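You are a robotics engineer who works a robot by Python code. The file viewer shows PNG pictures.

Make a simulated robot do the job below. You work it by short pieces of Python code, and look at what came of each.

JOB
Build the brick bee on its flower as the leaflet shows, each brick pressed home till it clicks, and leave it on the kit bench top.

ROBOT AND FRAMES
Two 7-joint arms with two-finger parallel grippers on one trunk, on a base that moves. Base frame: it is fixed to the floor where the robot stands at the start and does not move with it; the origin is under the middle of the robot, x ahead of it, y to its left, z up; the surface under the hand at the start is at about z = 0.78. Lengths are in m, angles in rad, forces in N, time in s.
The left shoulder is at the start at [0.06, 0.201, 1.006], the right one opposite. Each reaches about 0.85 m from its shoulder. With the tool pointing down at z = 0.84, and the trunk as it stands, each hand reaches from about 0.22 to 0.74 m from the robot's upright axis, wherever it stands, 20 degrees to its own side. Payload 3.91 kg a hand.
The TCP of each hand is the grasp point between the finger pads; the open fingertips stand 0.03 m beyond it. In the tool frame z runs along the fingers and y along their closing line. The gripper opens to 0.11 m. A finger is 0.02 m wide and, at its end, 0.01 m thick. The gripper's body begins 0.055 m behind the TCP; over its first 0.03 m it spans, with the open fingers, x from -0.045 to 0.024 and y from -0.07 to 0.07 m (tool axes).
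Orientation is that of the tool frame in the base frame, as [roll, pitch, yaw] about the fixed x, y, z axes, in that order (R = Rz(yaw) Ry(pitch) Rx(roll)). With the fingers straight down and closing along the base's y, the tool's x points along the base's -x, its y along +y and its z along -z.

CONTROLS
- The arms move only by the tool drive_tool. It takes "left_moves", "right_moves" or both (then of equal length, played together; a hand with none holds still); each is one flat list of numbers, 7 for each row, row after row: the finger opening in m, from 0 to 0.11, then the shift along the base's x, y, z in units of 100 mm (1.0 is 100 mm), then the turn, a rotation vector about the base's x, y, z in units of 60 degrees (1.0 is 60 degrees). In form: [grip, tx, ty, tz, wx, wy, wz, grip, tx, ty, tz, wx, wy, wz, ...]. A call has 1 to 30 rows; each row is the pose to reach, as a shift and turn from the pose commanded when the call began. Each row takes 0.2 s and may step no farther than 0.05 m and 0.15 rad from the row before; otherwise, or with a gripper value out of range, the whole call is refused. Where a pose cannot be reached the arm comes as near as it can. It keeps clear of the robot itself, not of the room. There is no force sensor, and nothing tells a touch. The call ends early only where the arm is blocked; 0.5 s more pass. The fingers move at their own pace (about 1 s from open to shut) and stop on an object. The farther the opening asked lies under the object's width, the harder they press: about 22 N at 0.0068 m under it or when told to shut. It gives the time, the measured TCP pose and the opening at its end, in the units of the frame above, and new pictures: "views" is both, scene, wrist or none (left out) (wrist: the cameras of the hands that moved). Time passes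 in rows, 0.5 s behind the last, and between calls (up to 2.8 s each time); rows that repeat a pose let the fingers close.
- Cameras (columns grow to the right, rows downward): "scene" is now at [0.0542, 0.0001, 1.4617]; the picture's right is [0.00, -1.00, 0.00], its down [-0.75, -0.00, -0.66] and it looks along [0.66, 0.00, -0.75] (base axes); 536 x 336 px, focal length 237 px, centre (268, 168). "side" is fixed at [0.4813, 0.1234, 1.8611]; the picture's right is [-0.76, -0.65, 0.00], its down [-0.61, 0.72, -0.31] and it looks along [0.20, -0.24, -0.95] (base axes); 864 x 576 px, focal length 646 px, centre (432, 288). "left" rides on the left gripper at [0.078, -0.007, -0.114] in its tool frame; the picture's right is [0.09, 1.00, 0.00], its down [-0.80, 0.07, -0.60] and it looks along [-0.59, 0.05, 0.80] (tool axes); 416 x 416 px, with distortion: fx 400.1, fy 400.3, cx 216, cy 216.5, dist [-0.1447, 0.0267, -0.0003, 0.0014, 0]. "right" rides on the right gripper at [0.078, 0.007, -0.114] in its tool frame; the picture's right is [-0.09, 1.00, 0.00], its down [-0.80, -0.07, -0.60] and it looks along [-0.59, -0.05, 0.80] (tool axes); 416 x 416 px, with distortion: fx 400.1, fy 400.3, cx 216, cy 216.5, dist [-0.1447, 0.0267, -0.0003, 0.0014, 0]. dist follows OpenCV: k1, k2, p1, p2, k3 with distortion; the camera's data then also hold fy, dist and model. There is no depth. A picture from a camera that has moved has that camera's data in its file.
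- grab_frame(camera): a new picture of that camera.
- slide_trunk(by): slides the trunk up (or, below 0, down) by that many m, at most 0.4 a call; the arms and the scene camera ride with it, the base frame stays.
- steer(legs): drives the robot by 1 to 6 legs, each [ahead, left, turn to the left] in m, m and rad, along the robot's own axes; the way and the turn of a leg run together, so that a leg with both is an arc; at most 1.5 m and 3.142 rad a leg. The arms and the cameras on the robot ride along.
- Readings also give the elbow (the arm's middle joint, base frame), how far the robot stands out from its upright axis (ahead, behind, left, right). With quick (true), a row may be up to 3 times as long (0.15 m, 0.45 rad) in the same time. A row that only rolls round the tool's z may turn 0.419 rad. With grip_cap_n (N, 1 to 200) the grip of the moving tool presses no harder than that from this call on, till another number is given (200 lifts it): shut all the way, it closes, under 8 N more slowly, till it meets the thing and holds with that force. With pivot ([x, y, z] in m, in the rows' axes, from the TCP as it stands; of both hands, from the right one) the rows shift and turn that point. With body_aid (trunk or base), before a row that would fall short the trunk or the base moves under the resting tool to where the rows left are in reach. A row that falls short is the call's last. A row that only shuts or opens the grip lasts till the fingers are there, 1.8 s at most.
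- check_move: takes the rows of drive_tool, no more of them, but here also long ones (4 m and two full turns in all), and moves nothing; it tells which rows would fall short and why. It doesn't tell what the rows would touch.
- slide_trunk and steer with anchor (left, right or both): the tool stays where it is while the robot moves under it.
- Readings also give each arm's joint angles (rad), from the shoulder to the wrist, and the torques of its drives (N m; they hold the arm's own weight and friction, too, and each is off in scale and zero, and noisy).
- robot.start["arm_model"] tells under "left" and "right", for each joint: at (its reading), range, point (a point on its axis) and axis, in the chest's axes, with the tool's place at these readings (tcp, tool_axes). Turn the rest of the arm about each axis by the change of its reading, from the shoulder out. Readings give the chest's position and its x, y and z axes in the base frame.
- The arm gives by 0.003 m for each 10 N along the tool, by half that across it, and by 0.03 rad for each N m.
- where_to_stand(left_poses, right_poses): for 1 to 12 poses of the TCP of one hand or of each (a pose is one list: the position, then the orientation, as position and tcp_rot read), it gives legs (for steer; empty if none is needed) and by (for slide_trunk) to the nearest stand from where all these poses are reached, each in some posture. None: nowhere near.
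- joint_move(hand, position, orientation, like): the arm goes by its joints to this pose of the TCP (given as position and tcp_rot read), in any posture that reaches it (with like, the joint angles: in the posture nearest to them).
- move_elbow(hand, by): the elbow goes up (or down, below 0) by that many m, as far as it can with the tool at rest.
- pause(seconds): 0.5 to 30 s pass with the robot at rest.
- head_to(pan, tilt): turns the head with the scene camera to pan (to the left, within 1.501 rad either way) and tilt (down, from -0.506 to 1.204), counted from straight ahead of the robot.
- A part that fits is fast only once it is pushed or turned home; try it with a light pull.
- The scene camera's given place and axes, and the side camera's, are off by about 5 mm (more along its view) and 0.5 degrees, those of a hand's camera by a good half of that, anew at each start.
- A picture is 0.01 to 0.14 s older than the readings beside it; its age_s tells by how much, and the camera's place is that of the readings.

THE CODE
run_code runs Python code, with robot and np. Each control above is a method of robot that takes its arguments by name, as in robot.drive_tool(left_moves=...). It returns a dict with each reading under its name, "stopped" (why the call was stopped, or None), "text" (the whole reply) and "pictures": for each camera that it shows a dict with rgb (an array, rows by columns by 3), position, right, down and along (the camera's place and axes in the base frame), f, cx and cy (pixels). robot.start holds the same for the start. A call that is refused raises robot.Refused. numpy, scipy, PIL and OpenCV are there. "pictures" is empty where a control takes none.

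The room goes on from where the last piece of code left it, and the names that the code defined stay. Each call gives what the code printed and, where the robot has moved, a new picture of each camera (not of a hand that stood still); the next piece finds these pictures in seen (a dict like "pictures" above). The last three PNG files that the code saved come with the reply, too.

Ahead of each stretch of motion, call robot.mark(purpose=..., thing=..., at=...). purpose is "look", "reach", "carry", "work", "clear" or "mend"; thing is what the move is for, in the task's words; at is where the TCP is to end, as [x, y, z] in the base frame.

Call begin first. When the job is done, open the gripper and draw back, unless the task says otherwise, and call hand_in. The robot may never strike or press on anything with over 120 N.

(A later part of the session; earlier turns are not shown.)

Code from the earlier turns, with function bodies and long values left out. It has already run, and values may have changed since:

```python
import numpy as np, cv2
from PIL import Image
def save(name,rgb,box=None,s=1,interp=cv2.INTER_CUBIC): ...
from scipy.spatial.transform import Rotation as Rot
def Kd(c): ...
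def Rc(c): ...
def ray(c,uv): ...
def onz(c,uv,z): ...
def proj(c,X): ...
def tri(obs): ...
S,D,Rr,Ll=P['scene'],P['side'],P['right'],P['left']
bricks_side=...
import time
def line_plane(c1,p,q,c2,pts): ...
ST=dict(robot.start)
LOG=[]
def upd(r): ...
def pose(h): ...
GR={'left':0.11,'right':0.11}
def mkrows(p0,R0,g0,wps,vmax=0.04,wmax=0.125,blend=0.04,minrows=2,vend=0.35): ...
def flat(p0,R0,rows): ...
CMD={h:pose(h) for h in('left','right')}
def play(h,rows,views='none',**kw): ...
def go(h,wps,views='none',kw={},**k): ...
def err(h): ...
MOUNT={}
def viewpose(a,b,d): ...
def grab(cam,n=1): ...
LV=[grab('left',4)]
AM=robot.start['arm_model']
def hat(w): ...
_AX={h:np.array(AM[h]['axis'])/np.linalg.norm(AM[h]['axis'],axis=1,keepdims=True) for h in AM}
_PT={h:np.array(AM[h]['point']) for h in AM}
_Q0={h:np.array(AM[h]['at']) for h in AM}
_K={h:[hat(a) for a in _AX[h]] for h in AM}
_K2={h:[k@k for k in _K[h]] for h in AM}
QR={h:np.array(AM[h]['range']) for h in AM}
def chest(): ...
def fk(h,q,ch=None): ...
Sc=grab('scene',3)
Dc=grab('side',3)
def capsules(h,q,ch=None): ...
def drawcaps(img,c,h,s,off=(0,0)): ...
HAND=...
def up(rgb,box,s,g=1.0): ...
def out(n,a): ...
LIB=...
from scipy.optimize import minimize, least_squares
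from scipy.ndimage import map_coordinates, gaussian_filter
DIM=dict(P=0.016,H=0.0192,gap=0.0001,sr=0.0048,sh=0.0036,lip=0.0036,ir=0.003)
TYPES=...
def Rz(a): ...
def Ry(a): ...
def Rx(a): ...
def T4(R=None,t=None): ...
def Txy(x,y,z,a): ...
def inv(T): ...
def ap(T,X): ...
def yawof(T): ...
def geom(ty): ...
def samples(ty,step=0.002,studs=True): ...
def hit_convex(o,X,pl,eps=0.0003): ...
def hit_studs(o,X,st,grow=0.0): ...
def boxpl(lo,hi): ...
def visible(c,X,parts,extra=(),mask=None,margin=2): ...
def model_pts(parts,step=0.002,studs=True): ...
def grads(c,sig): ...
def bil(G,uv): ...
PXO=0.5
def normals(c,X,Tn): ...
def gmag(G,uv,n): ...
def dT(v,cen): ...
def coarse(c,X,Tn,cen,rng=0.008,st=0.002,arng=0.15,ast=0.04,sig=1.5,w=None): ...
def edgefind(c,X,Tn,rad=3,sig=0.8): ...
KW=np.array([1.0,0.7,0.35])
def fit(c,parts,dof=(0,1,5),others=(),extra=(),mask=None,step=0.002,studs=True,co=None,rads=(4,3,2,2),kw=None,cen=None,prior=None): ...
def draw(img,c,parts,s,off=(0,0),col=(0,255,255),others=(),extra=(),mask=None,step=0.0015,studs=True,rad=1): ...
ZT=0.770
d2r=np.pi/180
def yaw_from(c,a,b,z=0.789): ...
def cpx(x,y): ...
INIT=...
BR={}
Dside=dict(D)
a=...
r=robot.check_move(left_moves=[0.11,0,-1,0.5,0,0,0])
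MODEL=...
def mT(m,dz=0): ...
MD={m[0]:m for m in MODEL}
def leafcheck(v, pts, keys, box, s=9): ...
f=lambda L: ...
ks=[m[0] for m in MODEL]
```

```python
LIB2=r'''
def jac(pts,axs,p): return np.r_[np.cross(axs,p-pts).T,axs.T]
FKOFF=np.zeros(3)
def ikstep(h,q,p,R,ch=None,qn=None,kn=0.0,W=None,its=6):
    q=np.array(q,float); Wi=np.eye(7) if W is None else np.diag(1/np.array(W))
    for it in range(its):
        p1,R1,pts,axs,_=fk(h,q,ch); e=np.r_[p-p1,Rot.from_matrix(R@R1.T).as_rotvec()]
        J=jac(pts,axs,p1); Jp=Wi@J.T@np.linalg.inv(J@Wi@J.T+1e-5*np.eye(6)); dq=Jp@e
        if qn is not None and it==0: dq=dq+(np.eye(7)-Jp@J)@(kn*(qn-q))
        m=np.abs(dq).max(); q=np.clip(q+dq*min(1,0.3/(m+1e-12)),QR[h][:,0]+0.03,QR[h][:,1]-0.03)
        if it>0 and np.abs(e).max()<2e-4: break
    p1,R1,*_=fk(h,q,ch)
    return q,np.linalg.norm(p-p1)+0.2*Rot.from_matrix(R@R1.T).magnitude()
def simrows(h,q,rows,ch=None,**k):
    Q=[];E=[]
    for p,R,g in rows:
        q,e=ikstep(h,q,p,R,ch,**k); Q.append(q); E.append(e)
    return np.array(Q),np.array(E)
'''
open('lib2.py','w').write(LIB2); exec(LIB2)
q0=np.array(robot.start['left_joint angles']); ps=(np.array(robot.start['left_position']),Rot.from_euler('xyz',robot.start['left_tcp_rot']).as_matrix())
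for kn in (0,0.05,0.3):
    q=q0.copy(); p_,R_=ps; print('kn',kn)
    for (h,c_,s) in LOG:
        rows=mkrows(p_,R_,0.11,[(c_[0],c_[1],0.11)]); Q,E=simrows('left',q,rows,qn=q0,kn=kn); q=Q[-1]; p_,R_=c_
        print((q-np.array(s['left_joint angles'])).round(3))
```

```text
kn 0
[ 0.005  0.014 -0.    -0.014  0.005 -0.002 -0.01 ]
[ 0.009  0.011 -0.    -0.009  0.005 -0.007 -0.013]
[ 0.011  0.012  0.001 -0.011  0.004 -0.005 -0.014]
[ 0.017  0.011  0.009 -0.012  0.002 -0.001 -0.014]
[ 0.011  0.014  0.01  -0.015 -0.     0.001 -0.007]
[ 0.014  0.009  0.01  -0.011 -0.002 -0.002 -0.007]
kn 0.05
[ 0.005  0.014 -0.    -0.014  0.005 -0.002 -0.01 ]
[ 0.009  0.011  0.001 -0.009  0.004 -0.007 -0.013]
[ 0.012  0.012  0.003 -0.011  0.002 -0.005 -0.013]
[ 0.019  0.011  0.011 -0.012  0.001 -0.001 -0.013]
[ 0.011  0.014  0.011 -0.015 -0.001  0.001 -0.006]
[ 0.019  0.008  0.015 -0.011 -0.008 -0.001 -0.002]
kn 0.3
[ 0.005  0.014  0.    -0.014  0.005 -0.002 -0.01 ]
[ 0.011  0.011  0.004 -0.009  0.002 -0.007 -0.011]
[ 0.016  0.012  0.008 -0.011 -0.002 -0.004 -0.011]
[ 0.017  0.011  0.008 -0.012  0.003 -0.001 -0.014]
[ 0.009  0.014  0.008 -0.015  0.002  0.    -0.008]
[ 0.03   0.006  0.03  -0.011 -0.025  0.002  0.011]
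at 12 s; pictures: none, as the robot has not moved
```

```python
LIB3=r'''
BTH=-6.5*np.pi/180; BO=np.array([0.446,0,0]); BRm=Rz(BTH)
def tob(X): return (np.asarray(X)-BO)@BRm
def fromb(U): return np.asarray(U)@BRm.T+BO
def sd_poly(Q,poly):
    d=np.full(len(Q),np.inf); ins=np.ones(len(Q),bool); n=len(poly)
    for i in range(n):
        a,b=poly[i],poly[(i+1)%n]; e=b-a; w=Q-a; t=np.clip(w@e/(e@e),0,1); d=np.minimum(d,np.linalg.norm(w-t[:,None]*e,axis=1)); ins&=(e[0]*w[:,1]-e[1]*w[:,0])>=0
    return np.where(ins,-d,d)
def sd_prism(U,poly,v0,v1):
    a=sd_poly(U[:,[0,2]],np.array(poly,float)); b=np.maximum(v0-U[:,1],U[:,1]-v1)
    return np.where((a>0)&(b>0),np.hypot(a,b),np.maximum(a,b))
ENV={'leaflet':([(0.056,0.77),(0.255,0.77),(0.213,1.034)],0.002,0.430),
     'shelf':([(0.250,1.288),(0.52,1.288),(0.52,1.7),(0.250,1.7)],-1.2,0.48),
     'bracket':([(0.27,1.288),(0.52,1.19),(0.52,1.288)],0.39,0.46),
     'wall':([(0.50,0.0),(0.7,0.0),(0.7,2.0),(0.50,2.0)],-3,3),
     'splash':([(0.474,0.77),(0.52,0.77),(0.52,0.825),(0.474,0.825)],-1.0,0.46)}
def boxpts(lo,hi,st=0.02):
    g=[np.linspace(lo[k],hi[k],max(int(np.ceil((hi[k]-lo[k])/st))+1,2)) for k in range(3)]
    G=np.stack(np.meshgrid(*g,indexing='ij'),-1).reshape(-1,3); on=((G==lo)|(G==hi)).sum(1)>=1
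    return G[on]
HANDP=np.vstack([boxpts(np.array(a),np.array(b)) for a,b in [((-0.025,-0.07,-0.115),(0.025,0.07,-0.055)),((-0.047,-0.03,-0.115),(-0.025,0.03,-0.055)),((0.04,-0.025,-0.145),(0.105,0.02,-0.10))]])
def fingerpts(g):
    F=np.vstack([boxpts(np.array([-0.01,0,-0.01]),np.array([0.01,0.01,0.03]),0.01),boxpts(np.array([-0.012,0,-0.055]),np.array([0.012,0.02,-0.01]),0.015)])+[0,g/2,0]
    return np.vstack([F,F*[1,-1,1]])
def armspheres(h,q,g,ch=None):
    p,R,pts,axs,_=fk(h,q,ch); X=[];r=[];nm=[]
    def cap(a,b,rad,n,name):
        X.append(np.linspace(a,b,n)); r.append(np.full(n,rad)); nm.extend([name]*n)
    cap(pts[1],pts[3],0.058,8,'upper'); cap(pts[3]-axs[3]*0.022,pts[3]+axs[3]*0.022,0.055,3,'elbow'); cap(pts[3],pts[4],0.048,5,'fore1'); cap(pts[4],pts[5],0.043,12,'fore2')
    cap(pts[5]-axs[5]*0.02,pts[5]+axs[5]*0.02,0.04,3,'wrist'); cap(pts[5],p-R[:,2]*0.13,0.04,5,'neck')
    for Q,name in((HANDP,'hand'),(fingerpts(g),'finger')):
        X.append(Q@R.T+p); r.append(np.zeros(len(Q))); nm.extend([name]*len(Q))
    return np.vstack(X),np.concatenate(r),nm
def clear(h,q,g=0.06,ch=None):
    X,r,nm=armspheres(h,q,g,ch); U=tob(X); best=(9,'','')
    for k,(poly,v0,v1) in ENV.items():
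        d=sd_prism(U,poly,v0,v1)-r; i=d.argmin()
        if d[i]<best[0]: best=(round(float(d[i]),4),k,nm[i])
    return best
RD=np.diag([-1.,1,-1])
def Rt(psi,tilt=0.0): return Rz(psi)@Ry(-tilt)@RD
def psiof(R): return np.arctan2(-R[0,1],R[1,1])
def wrap(a): return (a+np.pi)%(2*np.pi)-np.pi
def standch(x,y,hd,dz): return np.array([x,y,1.006+dz]),Rz(hd)
def stand_from(us,vs,phi):
    hd=BTH-phi; s=fromb([us,vs,0]); c=s-Rz(hd)@np.array([0.0587,0.2014,0]); return c[0],c[1],hd
def basegap(x,y,hd):
    C=np.array([[0.165,0.135,0],[0.165,-0.135,0],[-0.187,0.135,0],[-0.187,-0.135,0]])@Rz(hd).T+[x,y,0]
    return -(tob(C)[:,0].max()+0.1)
'''
open('lib3.py','w').write(LIB3); exec(LIB3)
for k,(ty,T) in BR.items(): print(k,tob(T[:3,3])[:2].round(3),round((yawof(T)-BTH)/d2r))
def seed(ch,p):
    loc=ch[1].T@(p-ch[0])-np.array([0.06,0.2,0]); a=np.arctan2(loc[1],loc[0])
    return np.array([a,0.6,0.0,1.4,0,1.0,0])
def solve(ch,p,R,h='left'):
    q=seed(ch,p); p1,R1,*_=fk(h,q,ch); q[6]=np.clip(wrap(psiof(R)-psiof(R1)),-2.8,2.8)
    return ikstep(h,q,p,R,ch,its=30)
keys=['limeslope_L','lime24_L','pinkslope4_L','pinkslope2_L','blackplate','black24_L','yellow24_L1','yellow24_L2','blackslope','black22','white_L','pinkslope4_R','black24_R']
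def evalstand(us,vs,phi,dz,verbose=False):
    x,y,hd=stand_from(us,vs,phi); ch=standch(x,y,hd,dz); res=[]
    for k in keys:
        ty,T=BR[k]; b=yawof(T); opts=[b+np.pi/2,b-np.pi/2]+([] if ty[0]=='s' else [b,b+np.pi]); 
        if ty=='p28': opts=[b,b+np.pi]
        o=[]
        for ps_ in opts:
            q,e=solve(ch,T[:3,3]+[0,0,0.033],Rt(ps_)); c=clear('left',q,0.07,ch)
            o.append((c[0] if e<0.002 and q[3]>0.45 else -1,c[1],c[2],round(wrap(ps_)/d2r),q.round(2)))
        o.sort(key=lambda z:-z[0]); res.append(o[0][0])
        if verbose: print(k,o[0],[(a[3],a[0]) for a in o[1:]])
    return round(basegap(x,y,hd),3),res
t0=time.time()
for phi,us in ((60,-0.125),(75,-0.095),(85,-0.075)):
  for vs in (0.0,0.1,0.2):
    for dz in (-0.08,0,0.07,0.14):
        g,res=evalstand(us,vs,phi*d2r,dz); print(phi,vs,dz,g,(np.array(res)*1000).astype(int))
print(time.time()-t0)
```

```text
pinkslope4_R [ 0.437 -0.294] -91
pink2_R [ 0.431 -0.214] 82
black24_R [ 0.337 -0.342] -143
yellow24_R [ 0.337 -0.254] 185
pinkplate [ 0.204 -0.338] -88
white_R [ 0.237 -0.245] 170
limeslope_R [ 0.16  -0.234] -92
orange [ 0.076 -0.253] 142
yellowslope4 [ 0.11  -0.164] -94
lime24_R [ 0.114 -0.05 ] -154
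green [ 0.296 -0.114] -21
white_far [ 0.437 -0.099] -90
white_mid [0.403 0.024] 122
blackplate [0.4   0.096] 171
pinkslope2_L [0.294 0.025] 164
limeslope_L [0.303 0.076] 0
yellow24_L1 [0.432 0.205] 112
black22 [0.307 0.165] 119
yellow24_L2 [0.31  0.232] -169
blackslope [0.438 0.281] 157
black24_L [0.385 0.313] -89
white_L [0.321 0.344] -79
lime24_L [0.402 0.388] 180
pinkslope4_L [0.311 0.423] -12
60 0.0 -0.08 0.029 [   -7 -1000   -36   -18    18   -19    -8    -7 -1000    -6   -16 -1000    81]
60 0.0 0 0.029 [   -7 -1000   -17   -18    40    12    10     8   -12    10     2 -1000    81]
60 0.0 0.07 0.029 [   -7 -1000    -6   -18    40    30    10    16   -12    10    14 -1000    81]
60 0.0 0.14 0.029 [   -7 -1000    -3   -18    16    40    10    16 -1000    10    21 -1000    66]
60 0.1 -0.08 0.029 [   -7   -20   -15   -18    21     7     7    -4   -12    -4    -4 -1000 -1000]
60 0.1 0 0.029 [   -7    12    -3   -18    40    34    10    14   -12    10    13 -1000 -1000]
60 0.1 0.07 0.029 [   -7    32    -3   -18    37    45    10    16   -12    10    24 -1000 -1000]
60 0.1 0.14 0.029 [   -7    41    -3   -18     9    34    10    15   -12    10    27 -1000 -1000]
60 0.2 -0.08 0.029 [   -7     7    -6   -18    18    16    10    -3   -12    -3     0 -1000 -1000]
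60 0.2 0 0.029 [   -7    38    -3   -18    40    43    10    14   -12    10    19 -1000 -1000]
60 0.2 0.07 0.029 [   -7    41    -3   -18    40    42    10    16   -12    10    27 -1000 -1000]
60 0.2 0.14 0.029 [   -7    34    -3   -18    14    14    10    14   -12    10    15 -1000 -1000]
75 0.0 -0.08 0.032 [   -7 -1000   -22   -18    31     0    10     0   -12    -6    -5    12    81]
75 0.0 0 0.032 [ -7 -13  -3 -18  40  32  10  16 -12  10  13  12  81]
75 0.0 0.07 0.032 [   -7 -1000    -3   -18    14    45    10    16   -12    10    24    12    57]
75 0.0 0.14 0.032 [   -8 -1000    -3   -18   -14    41    10     6   -12     1    27    12    35]
75 0.1 -0.08 0.032 [   -7     2    -5   -18    34    21    10     2   -12     1     4 -1000    60]
75 0.1 0 0.032 [   -7    34    -3   -18    40    45    10    16   -12    10    21 -1000    81]
75 0.1 0.07 0.032 [   -7    41    -3   -18     9    29    10    16   -12    10    27 -1000    81]
75 0.1 0.14 0.032 [  -12    39    -3   -18   -21     2    -1    -5   -12    -9     6 -1000    81]
75 0.2 -0.08 0.032 [   -7    23    -3   -18    32    29    10     2   -12     2     7 -1000 -1000]
75 0.2 0 0.032 [   -7    41    -3   -18    40    45    10    16   -12    10    25 -1000 -1000]
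75 0.2 0.07 0.032 [   -7    28    -3   -18    13    14    10    16   -12    10    21 -1000 -1000]
75 0.2 0.14 0.032 [   -8     2    -3   -18   -15   -15    -9   -11   -12   -12    -7 -1000 -1000]
85 0.0 -0.08 0.032 [   -7 -1000 -1000   -18    40    11    10     5   -12    -6     4    12    81]
85 0.0 0 0.032 [   -7     9 -1000   -18    37    44    10    16   -12    10    22    12    74]
85 0.0 0.07 0.032 [   -7    29 -1000   -18    -3    43    10    14   -12    10    28    12    42]
85 0.0 0.14 0.032 [  -26    36 -1000   -27   -33    20     3   -11   -12   -13    14    12    19]
85 0.1 -0.08 0.032 [   -7    14    -3   -18    40    30    10     6   -12     5    10 -1000    58]
85 0.1 0 0.032 [   -7    41    -3   -18    34    45    10    16   -12    10    27 -1000    81]
85 0.1 0.07 0.032 [   -7    41    -3   -18    -7    10     5     7   -12     9    14 -1000    81]
85 0.1 0.14 0.032 [  -29    18    -3   -25   -39   -16   -19   -23   -12   -27   -11 -1000    81]
85 0.2 -0.08 0.032 [   -7    33    -3   -18    40    36    10    -4   -12     5    12 -1000 -1000]
85 0.2 0 0.032 [   -7    41    -3   -18    36    37    10    16   -12    10    27 -1000 -1000]
85 0.2 0.07 0.032 [   -7    10    -3   -18    -3    -3    -1     9   -12     8     6 -1000 -1000]
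85 0.2 0.14 0.032 [  -23   -16   -12   -18   -33   -34   -26   -28   -19   -29   -24 -1000 -1000]
5.078291177749634
at 12 s; pictures: none, as the robot has not moved
```

```python
ENV['leaflet']=([(0.054,0.77),(0.064,0.77),(0.219,1.030),(0.210,1.036)],0.002,0.430)
ENV['foot']=([(0.056,0.77),(0.256,0.77),(0.256,0.777),(0.056,0.777)],0.002,0.430)
for vs in (0.04,0.08):
  for dz in (0,0.03):
    g,res=evalstand(-0.095,vs,75*d2r,dz); print(vs,dz,g,(np.array(res)*1000).astype(int))
print(stand_from(-0.095,0.07,75*d2r))
robot.mark(purpose='look',thing='floor to the right of the robot',at=[float(x) for x in CMD['left'][0]])
r=upd(robot.head_to(pan=-1.45,tilt=0.7))
out('a.png',up(r['pictures']['scene']['rgb'],(0,0,536,336),2,0.8))
```

```text
0.04 0 0.032 [  2  12   3  -3  40  40  10  15 -12  15  16  11  81]
0.04 0.03 0.032 [  2  21   7  -3  33  48  10  19 -12  20  20  11  81]
0.08 0 0.032 [    2    27     7    -3    40    46    10    16   -12    15    18 -1000    81]
0.08 0.03 0.032 [    2    37     8    -3    31    53    10    21   -12    20    24 -1000    81]
(np.float64(0.15167069136007952), np.float64(0.10859075098315323), -1.4224433403753787)
at 14 s; pictures: scene, side, a.png
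```

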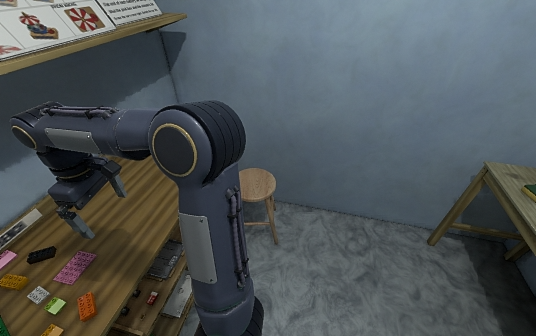

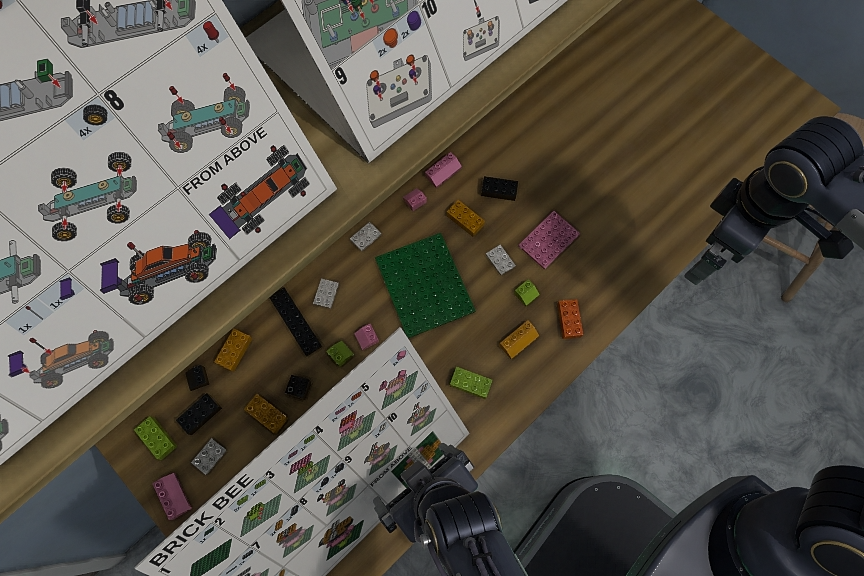

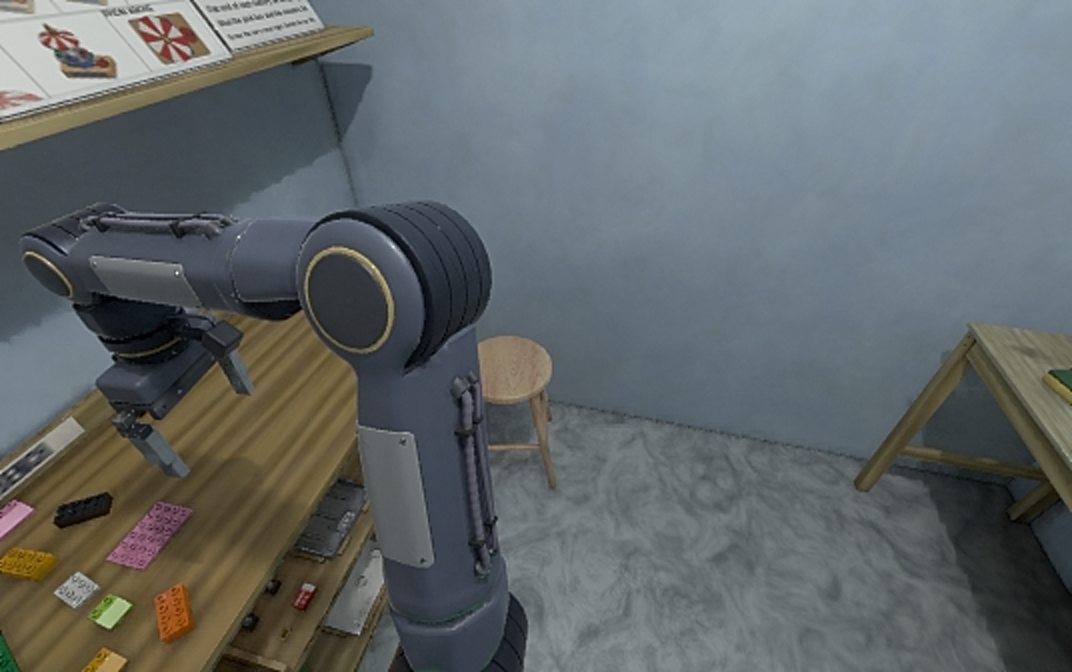

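```python
c=grab('scene',8); out('a.png',up(c['rgb'],(85,0,175,35),14,1.0))
print(onz(c,[(432,244),(276,244)],0), onz(c,(486,163),0.75))
```

```text
[[-1.0467 -1.1483  0.    ]
 [ 0.0385 -1.0135  0.    ]] [-0.9644 -1.1126  0.75  ]
at 14 s; pictures: a.png
```

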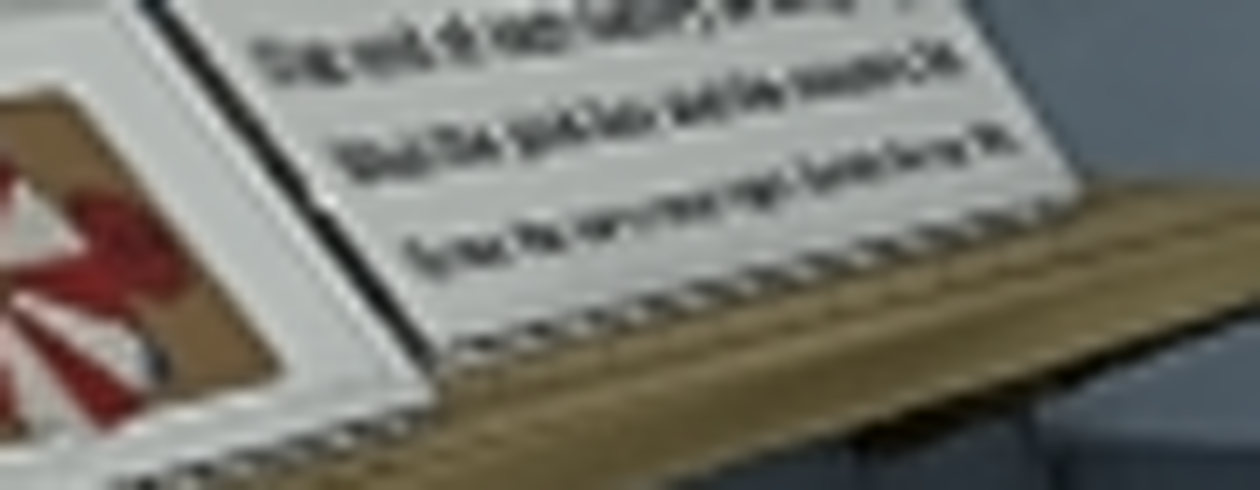

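```python
def plan(wps,h='left',start=None,q=None,ch=None,verbose=True,**k):
    p0,R0,g0=(CMD[h][0],CMD[h][1],GR[h]) if start is None else start
    rows=mkrows(p0,R0,g0,wps,**k); q=np.array(ST[h+'_joint angles']) if q is None else q
    Q,E=simrows(h,q,rows,ch); C=[clear(h,qq,r[2],ch) for qq,r in zip(Q,rows)]; i=int(np.argmin([c[0] for c in C]))
    lim=np.minimum(Q-QR[h][:,0],QR[h][:,1]-Q).min(0)
    if verbose: print('rows',len(rows),'ikerr %.4f'%E.max(),'minclear',C[i],'at',i,'end',C[-1],'q',Q[-1].round(2),'lim',lim.min().round(2),'j',lim.argmin()+1)
    return rows,Q,C,E
print(onz(Dc,(751,476),0.85),onz(Dc,(751,476),0.75),onz(Dc,(640,570),0.85))
tgt=np.array([0.53,-0.12,0.92])
rows,Q,C,E=plan([(np.array([0.49,0.03,0.925]),Rt(-10*d2r,0.15),0.11),(tgt,Rt(-8.4*d2r),0.11)])
print([c[0] for c in C])
x,y,hd=stand_from(-0.098,0.06,75*d2r); print(x,y,hd,basegap(x,y,hd))
```

```text
[ 0.1389 -0.2142  0.85  ] [ 0.105  -0.2476  0.75  ] [0.1922 0.0014 0.85  ]
rows 8 ikerr 0.0000 minclear (0.027, 'leaflet', 'finger') at 5 end (0.0486, 'leaflet', 'finger') q [-0.67  1.13 -0.1   0.93 -0.2   1.3   0.55] lim 0.7 j 6
[0.0377, 0.0496, 0.0558, 0.0476, 0.0366, 0.027, 0.0392, 0.0486]
0.14755794365537064 0.09899464206769105 -1.4224433403753787 0.03462501037119617
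at 14 s; pictures: none, as the robot has not moved
```

```python
robot.mark(purpose='reach',thing='lime slope brick',at=[0.579,-0.25,0.803])
r=play('left',rows); print(err('left'),ST['left_joint angles'])
CAL=[grab('left',4)]
x0,y0,h0=ST['robot x, y, heading']; d=Rz(hd).T@np.array([x-x0,y-y0,0])
r=upd(robot.steer(legs=[[0,0,float(hd-h0)],[float(d[0]),float(d[1]),0]],anchor='left'))
print(r['text']); print(err('left'))
CAL.append(grab('left',4))
out('a.png',up(CAL[-1]['rgb'],(0,0,416,290),3,0.8))
```

```text
(array([-1. , -1. ,  1.4]), array([0.1636, 0.0917, 0.058 ])) [-0.679, 1.117, -0.101, 0.939, -0.199, 1.302, 0.552]
t: 31.4
left_position: [0.5248, -0.1227, 0.9205]
left_tcp_rot: [3.141, 0.003, 2.997]
left_gripper_width: 0.11
left_joint angles: [0.037, -0.103, -0.37, 2.258, -0.469, 0.89, 1.168]
left_joint torques: [-1.83, -2.87, 1.72, -4.97, 0.2, 0.07, -0.02]
left_elbow: [0.4654, 0.1139, 1.3227]
right_position: [-0.1828, -0.3501, 1.0733]
right_tcp_rot: [-3.141, -0.002, 1.702]
right_gripper_width: 0.1102
right_joint angles: [-0.023, 0.106, -0.278, 1.524, -0.312, 1.433, -0.222]
right_joint torques: [-2.96, -7.69, 2.34, -6.09, 0.05, 0.04, -0.08]
right_elbow: [-0.1555, -0.0392, 1.3244]
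trunk travel left (down, up): [-0.45, 0.14]
robot x, y, heading: [0.1471, 0.0936, -1.439]
stands out: [0.443, 0.287, 0.394, 0.454]
chest position: [0.1459, 0.0936, 1.0057]
chest axes: [[0.1332, -0.9911, -0.001], [0.9911, 0.1332, 0.0001], [0.0, -0.001, 1.0]]
head pan, tilt: [-1.449, 0.7]
(array([-5.2, -2.7,  0.5]), array([ 0.0087, -0.175 ,  0.1155]))
at 31 s; pictures: scene, right, left, side, a.png
```

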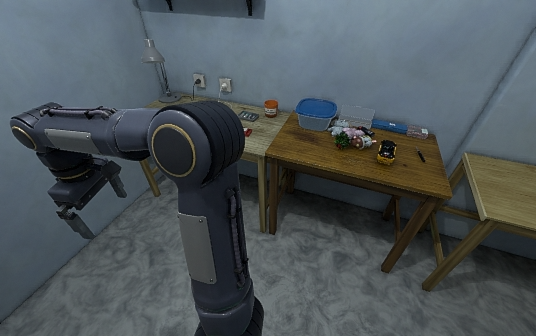

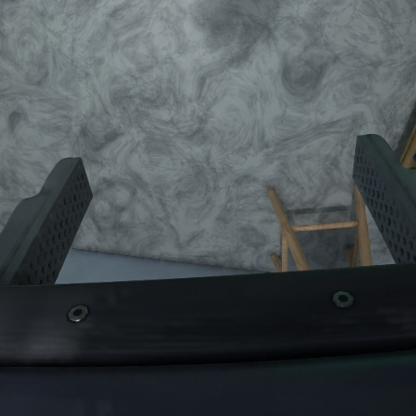

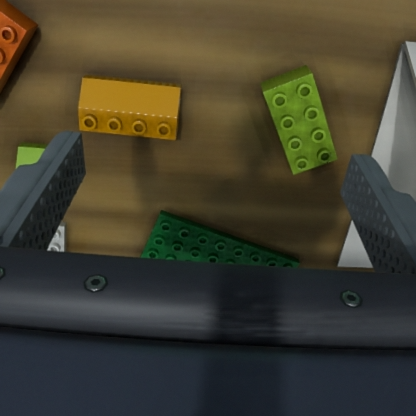

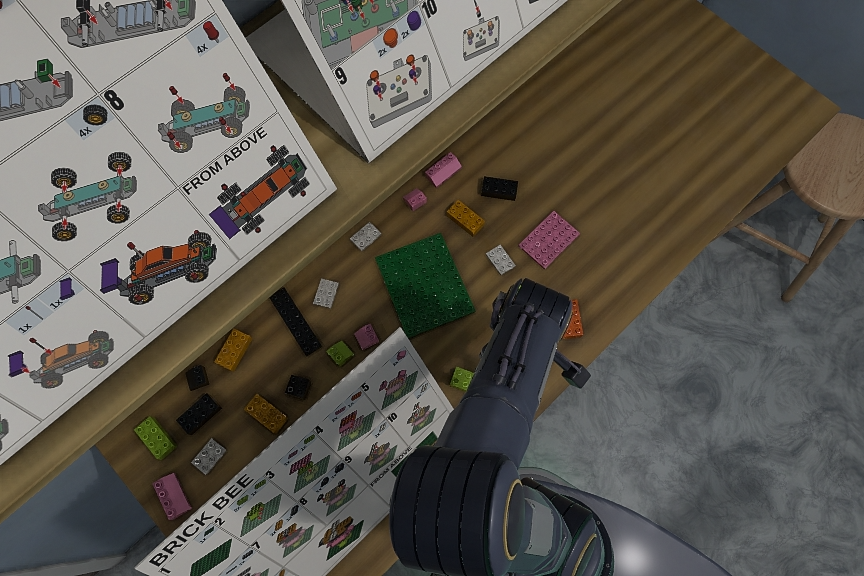

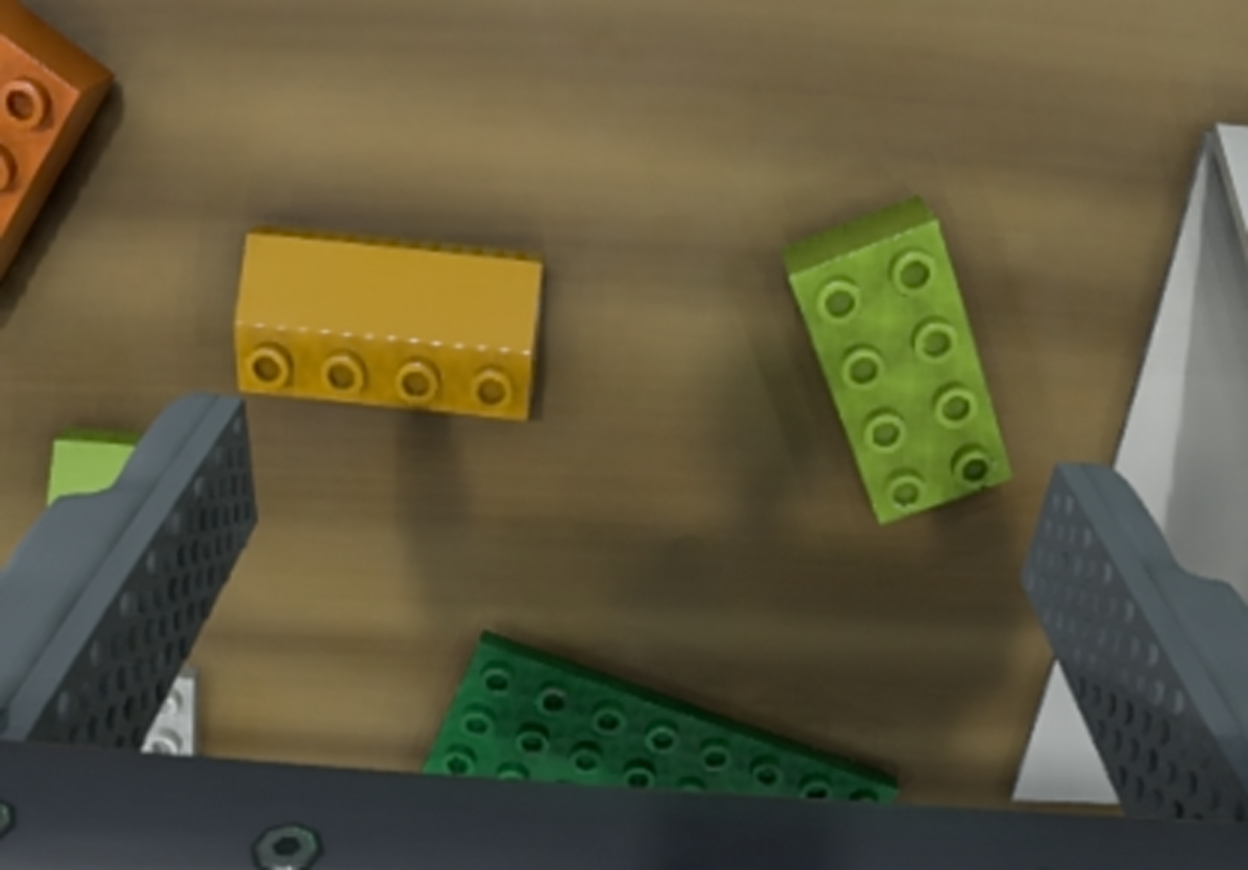

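```python
CMD['left']=pose('left'); CMD['right']=pose('right')
robot.mark(purpose='look',thing='kit bench top',at=[float(x) for x in CMD['left'][0]])
r=upd(robot.head_to(pan=1.0,tilt=0.62))
for c in LV+CAL:
    p,R=c['tcp']; print(R.T@(c['position']-p),Rot.from_matrix(MOUNT['left'][1].T@R.T@Rc(c)).as_rotvec()/d2r)
c=CAL[-1]; p,R=c['tcp']
print(proj(c,np.array([[0.01,-0.055,0.03],[-0.01,-0.055,0.03],[0.01,0.055,0.03],[-0.01,0.055,0.03]])@R.T+p)*3)
def gmask(g):
    m=np.zeros((416,416),np.uint8); cv2.fillPoly(m,[np.array([[0,243],[200,257],[416,270],[416,416],[0,416]])],1)
    cam=dict(CAL[0]); cam['position']=MOUNT['left'][0]; M=MOUNT['left'][1]; cam['right'],cam['down'],cam['along']=M.T
    for s in(-1,1):
        for lo,hi in(((-0.0112,-0.0008,-0.055),(0.0112,0.0112,0.0315)),((-0.0125,-0.0008,-0.055),(0.0125,0.022,0.012))):
            Q=(boxpts(np.array(lo),np.array(hi),0.01)+[0,g/2,0])*[1,s,1]; q=(Q-cam['position'])@M; Q=Q[np.hypot(q[:,0],q[:,1])<1.3*q[:,2]]
            cv2.fillConvexPoly(m,cv2.convexHull(np.round(proj(cam,Q)).astype(np.int32)),1)
    return cv2.dilate(m,np.ones((3,3),np.uint8))>0
M11=gmask(0.11)
for c in CAL:
    F=[]
    for k in('yellowslope4','lime24_R','green'):
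        ty,T=BR[k]; Dm,st=fit(c,[(ty,T)],mask=M11,co=dict(rng=0.014,st=0.001,arng=0.06,ast=0.02)); T1=Dm@T
        Dm2,s2=fit(c,[(ty,T1)],dof=(0,1,2,5),mask=M11); T2=Dm2@T1; F.append((ty,T2))
        print(k,st['v'][[0,1,5]]*[1e3,1e3,57.3],round(st['rms'],2),'|',T2[:3,3],round(yawof(T2)/d2r,2),round(s2['rms'],2),s2['sd'])
a=up(c['rgb'],(0,0,416,290),3.5,0.8); draw(a,c,F,3.5,mask=M11); mm=cv2.resize(M11[:290].astype(np.uint8),None,fx=3.5,fy=3.5,interpolation=0); cv2.drawContours(a,cv2.findContours(mm,0,1)[0],-1,(255,0,0),1); out('a.png',a)
```

```text
[ 0.0767 -0.0076 -0.113 ] [0.0202 0.0232 0.0784]
[ 0.0784 -0.0064 -0.1139] [0.0793 0.103  0.1284]
[ 0.0784 -0.0066 -0.1142] [-0.0628  0.0084  0.1779]
[ 0.0777 -0.0075 -0.1126] [-0.0304  0.0371  0.1719]
[ 0.0769 -0.008  -0.1128] [-0.0886 -0.049   0.0548]
[ 0.0779 -0.0062 -0.1134] [-0.0493 -0.0605  0.0667]
[ 0.0772 -0.0071 -0.1128] [ 0.0308 -0.1146  0.1588]
[ 0.0761 -0.0073 -0.1137] [ 0.0801 -0.037   0.1836]
[[ 239.3315  376.1708]
 [ 253.6061  509.2507]
 [1067.1847  441.6704]
 [1028.5625  566.6328]]
yellowslope4 [ 6.2718 -5.5184 -0.4138] 0.38 | [ 0.5445 -0.181   0.7667] -100.46 0.3 [0.2634 0.1325 0.6895 0.2704]
lime24_R [ 5.3697 -4.7764 -0.0159] 0.42 | [ 0.5572 -0.0683  0.7755] -160.17 0.24 [0.1691 0.0841 0.3867 0.1803]
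green [ 7.8401 -6.9037 -0.1549] 0.33 | [ 0.7303 -0.1525  0.7761] -27.68 0.28 [0.5499 0.1686 0.7311 0.1782]
yellowslope4 [ 6.1179 -6.2932 -0.4456] 0.37 | [ 0.5446 -0.1818  0.7661] -100.56 0.28 [0.2652 0.1239 0.6661 0.2546]
lime24_R [ 5.2983 -5.7074 -0.0873] 0.42 | [ 0.5571 -0.0692  0.7755] -160.25 0.24 [0.177  0.0863 0.3934 0.1836]
green [ 7.613  -8.0157 -0.1726] 0.33 | [ 0.7305 -0.1538  0.7754] -27.7 0.29 [0.6635 0.1963 0.8765 0.1915]
at 34 s; pictures: scene, side, a.png
```

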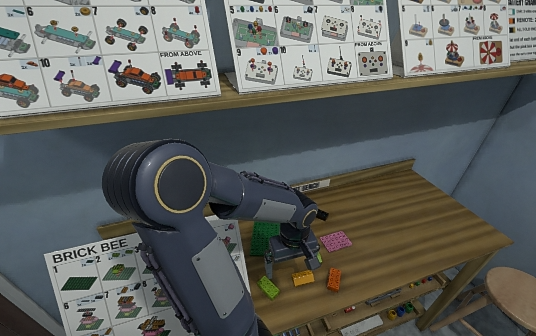

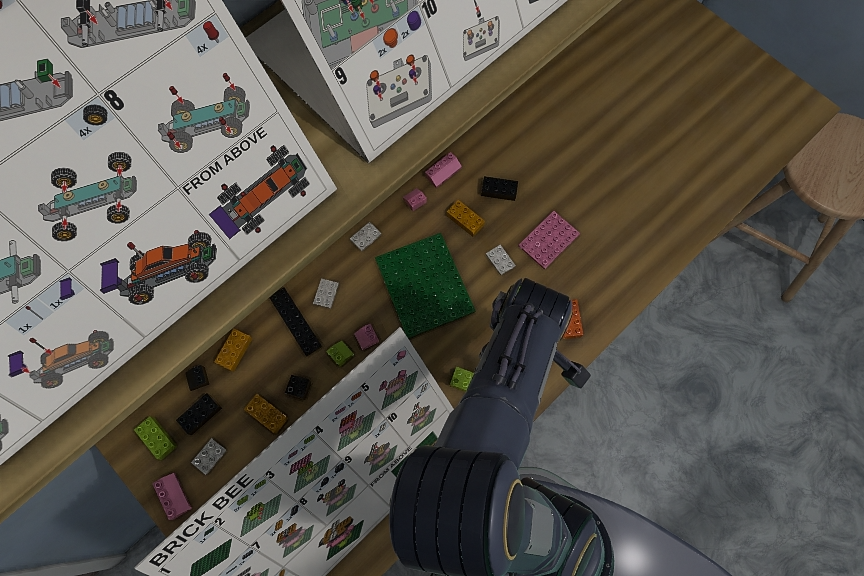

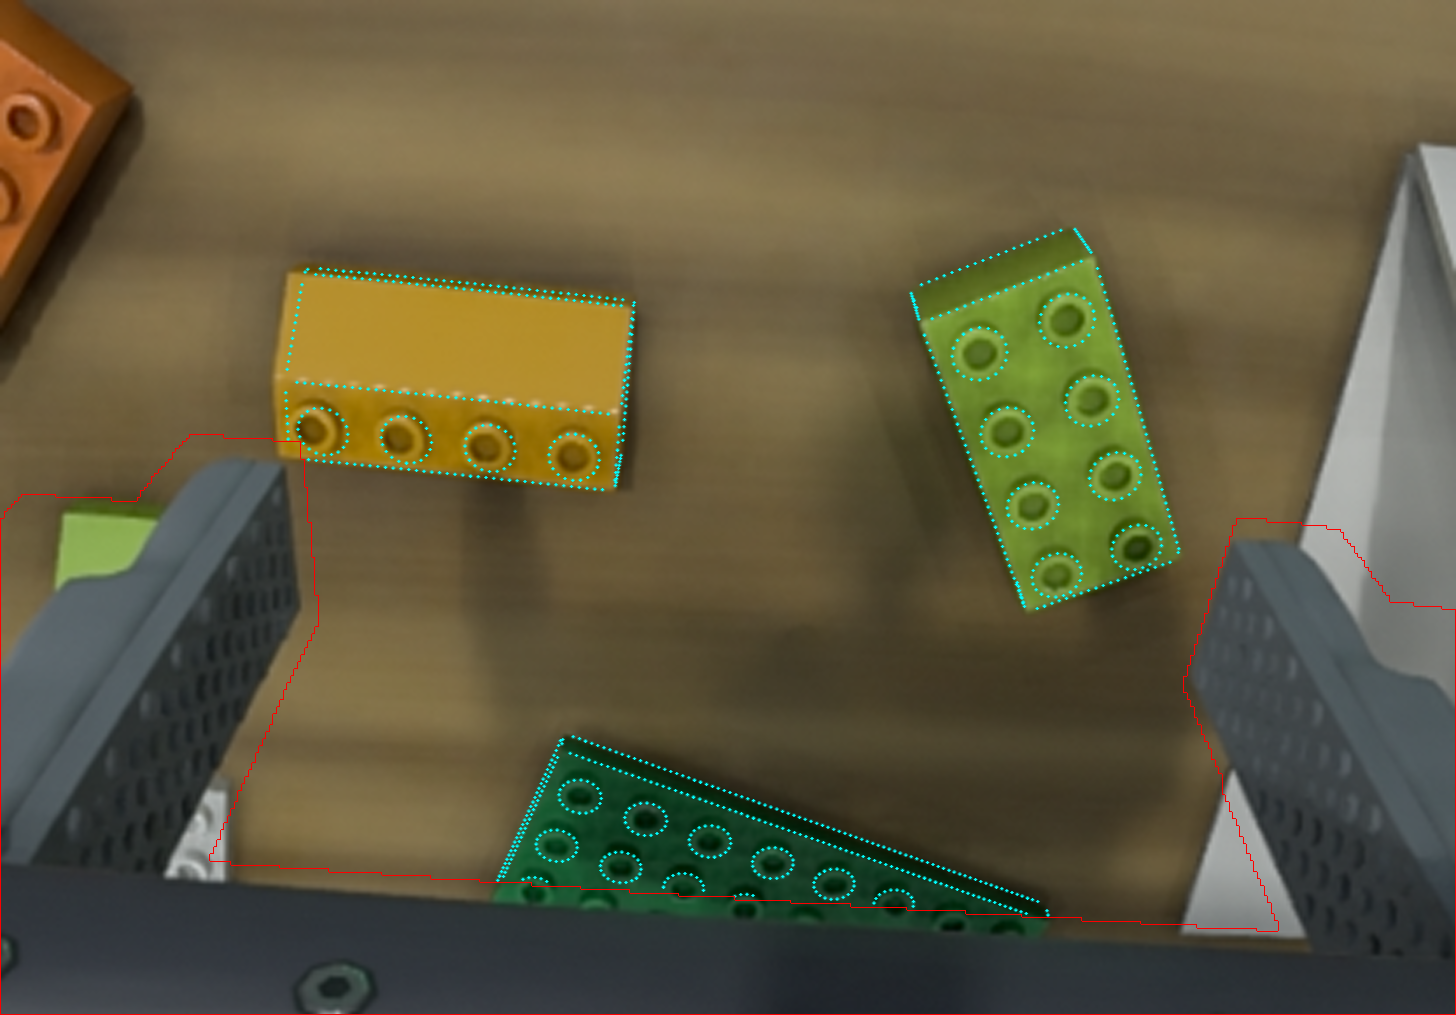

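```python
im=np.mean([c['rgb'] for c in LV[:4]],0)
def gridz(rgb,box,s,g=0.6,st=10):
    a=up(rgb,box,s,g)
    for x in range((box[0]//st+1)*st,box[2],st):
        cv2.line(a,((x-box[0])*s,0),((x-box[0])*s,12),(255,0,0),1); cv2.putText(a,str(x),((x-box[0])*s+2,22),0,0.4,(255,0,0),1)
    for y in range((box[1]//st+1)*st,box[3],st):
        cv2.line(a,(0,(y-box[1])*s),(12,(y-box[1])*s),(255,0,0),1); cv2.putText(a,str(y),(14,(y-box[1])*s+4),0,0.4,(255,0,0),1)
    return a
im=0.5*im+0.5*CAL[1]['rgb']
out('a.png',np.hstack([gridz(im,(10,120,100,250),8),gridz(im,(330,140,416,270),8)]))
for (h,c_,s),c in zip(LOG,LV+CAL[:1]):
    print((c_[1].T@(c['position']-c_[0])*1000).round(1),(Rot.from_matrix(MOUNT['left'][1].T@c_[1].T@Rc(c)).as_rotvec()/d2r).round(2))
```

```text
[  77.5   -8.5 -114.9] [ 0.08  0.21 -0.07]
[  78.3   -8.1 -115.3] [0.19 0.29 0.05]
[  78.3   -8.3 -115.5] [0.04 0.24 0.07]
[  77.6  -10.3 -114. ] [0.13 0.27 0.07]
[  78.1   -7.7 -113.8] [ 0.02  0.18 -0.06]
[  78.4   -6.9 -114.2] [ 0.12  0.17 -0.04]
[  77.8   -8.7 -114.3] [0.13 0.05 0.21]
at 34 s; pictures: a.png
```

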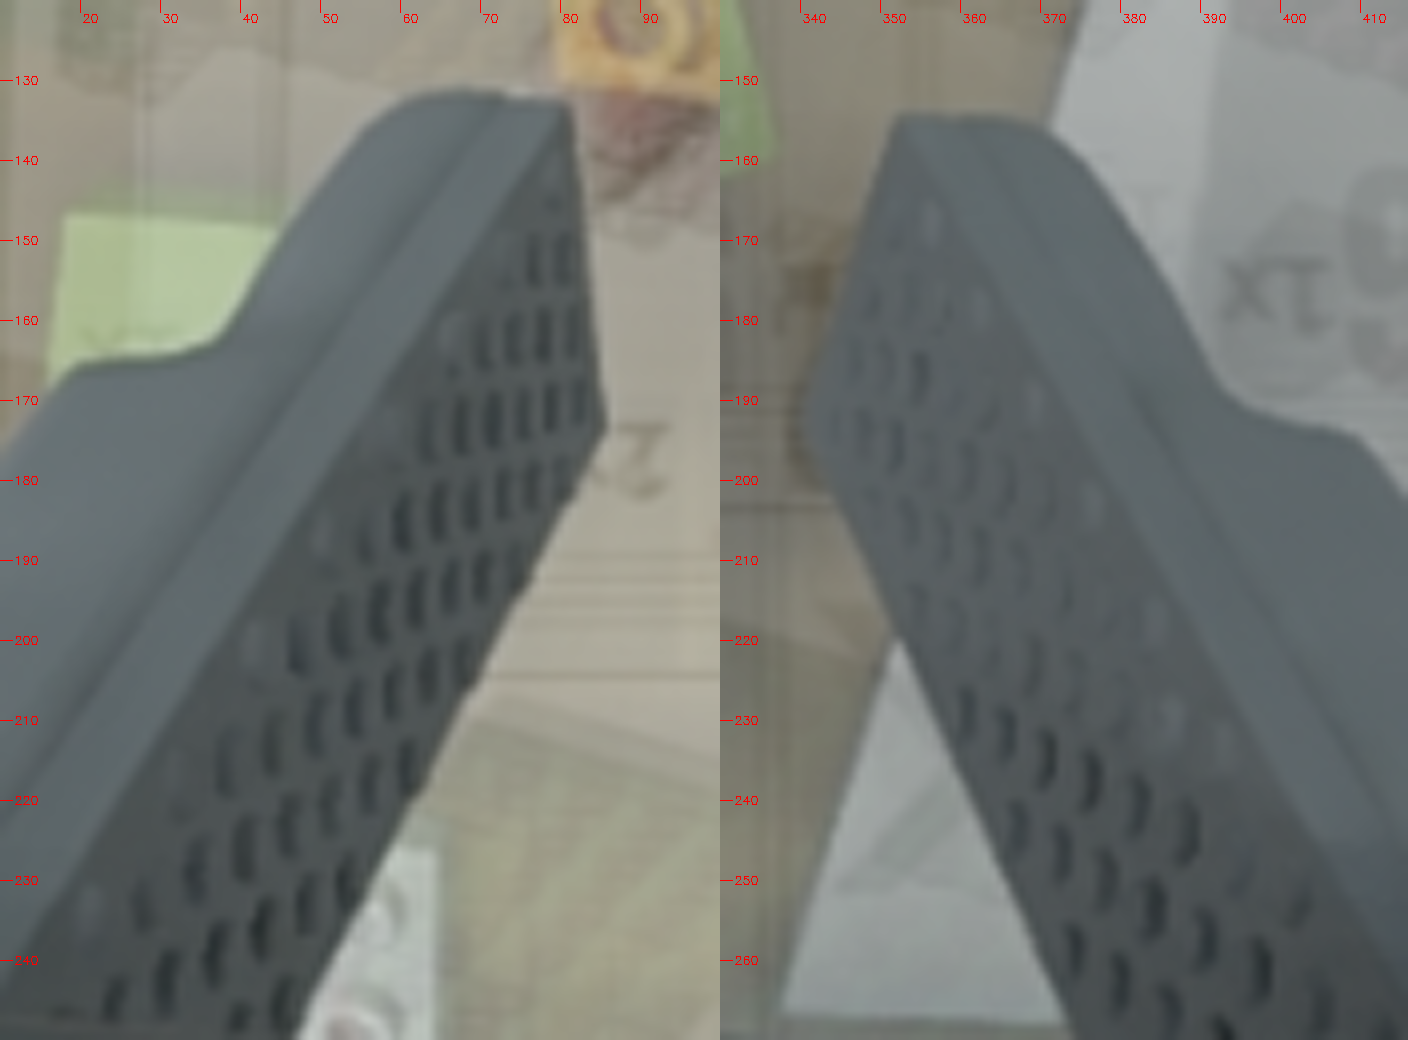

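```python
Mn=Rot.from_matrix([c['tcp'][1].T@Rc(c) for c in LV+CAL]).mean().as_matrix(); tn=np.mean([c['tcp'][1].T@(c['position']-c['tcp'][0]) for c in LV+CAL],0); print(tn,Mn)
NOM=T4(Mn,tn)
def camat(T,c):
    d={k:v for k,v in c.items()}; d['position']=T[:3,3].copy(); d['right'],d['down'],d['along']=T[:3,:3].T.copy(); return d
obs=np.array([(81.0,132.7),(85.8,173.5),(351.8,154.3),(340.4,193.2)])
def res(v):
    T=T4(Rot.from_rotvec(v[3:6]*1e-3).as_matrix()@Mn,tn+v[:3]*1e-3); w=v[6]*1e-3
    X=np.array([[w,-0.055,0.03],[-w,-0.055,0.03],[w,0.055,0.03],[-w,0.055,0.03]])
    return np.r_[((proj(camat(T,CAL[0]),X)-obs)/0.4).ravel(),v[:3]/2.5,v[3:6]/5]
s=least_squares(res,[0,0,0,0,0,0,10]); print(s.x,s.fun,np.sqrt(np.diag(np.linalg.inv(s.jac.T@s.jac))))
v=s.x; HE=T4(Rot.from_rotvec(v[3:6]*1e-3).as_matrix()@Mn,tn+v[:3]*1e-3)
c=CAL[1]
for lip in (0.0036,0.005,0.0064):
    DIM['lip']=lip; ty,T=BR['yellowslope4']; T=T.copy(); T[2,3]=0.7755; T[:2,3]+=[0.004,-0.006]
    Dm,st=fit(c,[(ty,T)],mask=M11,co=dict(rng=0.004,st=0.001,arng=0.02,ast=0.02)); Dm2,s2=fit(c,[(ty,Dm@T)],dof=(0,1,2,5),mask=M11); T2=Dm2@Dm@T
    print(lip,T2[:3,3],s2['rms'],s2['inl'])
F[0]=(ty,T2)
a=up(c['rgb'],(70,65,190,150),7,0.8); b=a.copy(); draw(b,c,F,7,(70,65),mask=M11)
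a2=up(c['rgb'],(245,60,365,180),7,0.8); b2=a2.copy(); draw(b2,c,F,7,(245,60),mask=M11); out('a.png',np.vstack([np.hstack([a,b]),np.hstack([a2,b2])]))
```

```text
[ 0.0774 -0.0071 -0.1133] [[ 0.0876 -0.8011 -0.5921]
 [ 0.9962  0.0704  0.0521]
 [-0.0001 -0.5944  0.8042]]
[ 1.9966  0.1658 -1.5799  2.1167  0.9943 -0.2572  9.484 ] [ 0.4726 -0.1409 -0.6152  0.3966  0.7247  0.2908 -0.6422 -0.5837  0.7986  0.0663 -0.632   0.4233  0.1989 -0.0514] [0.6938 0.8339 0.4364 4.0677 4.659  2.4691 0.0967]
0.0036 [ 0.5445 -0.1818  0.7664] 0.27917478256852213 0.6818181818181818
0.005 [ 0.5416 -0.1811  0.7734] 0.3547014902564159 0.675
0.0064 [ 0.5411 -0.1809  0.774 ] 0.35726326359060956 0.7160493827160493
at 34 s; pictures: a.png
```

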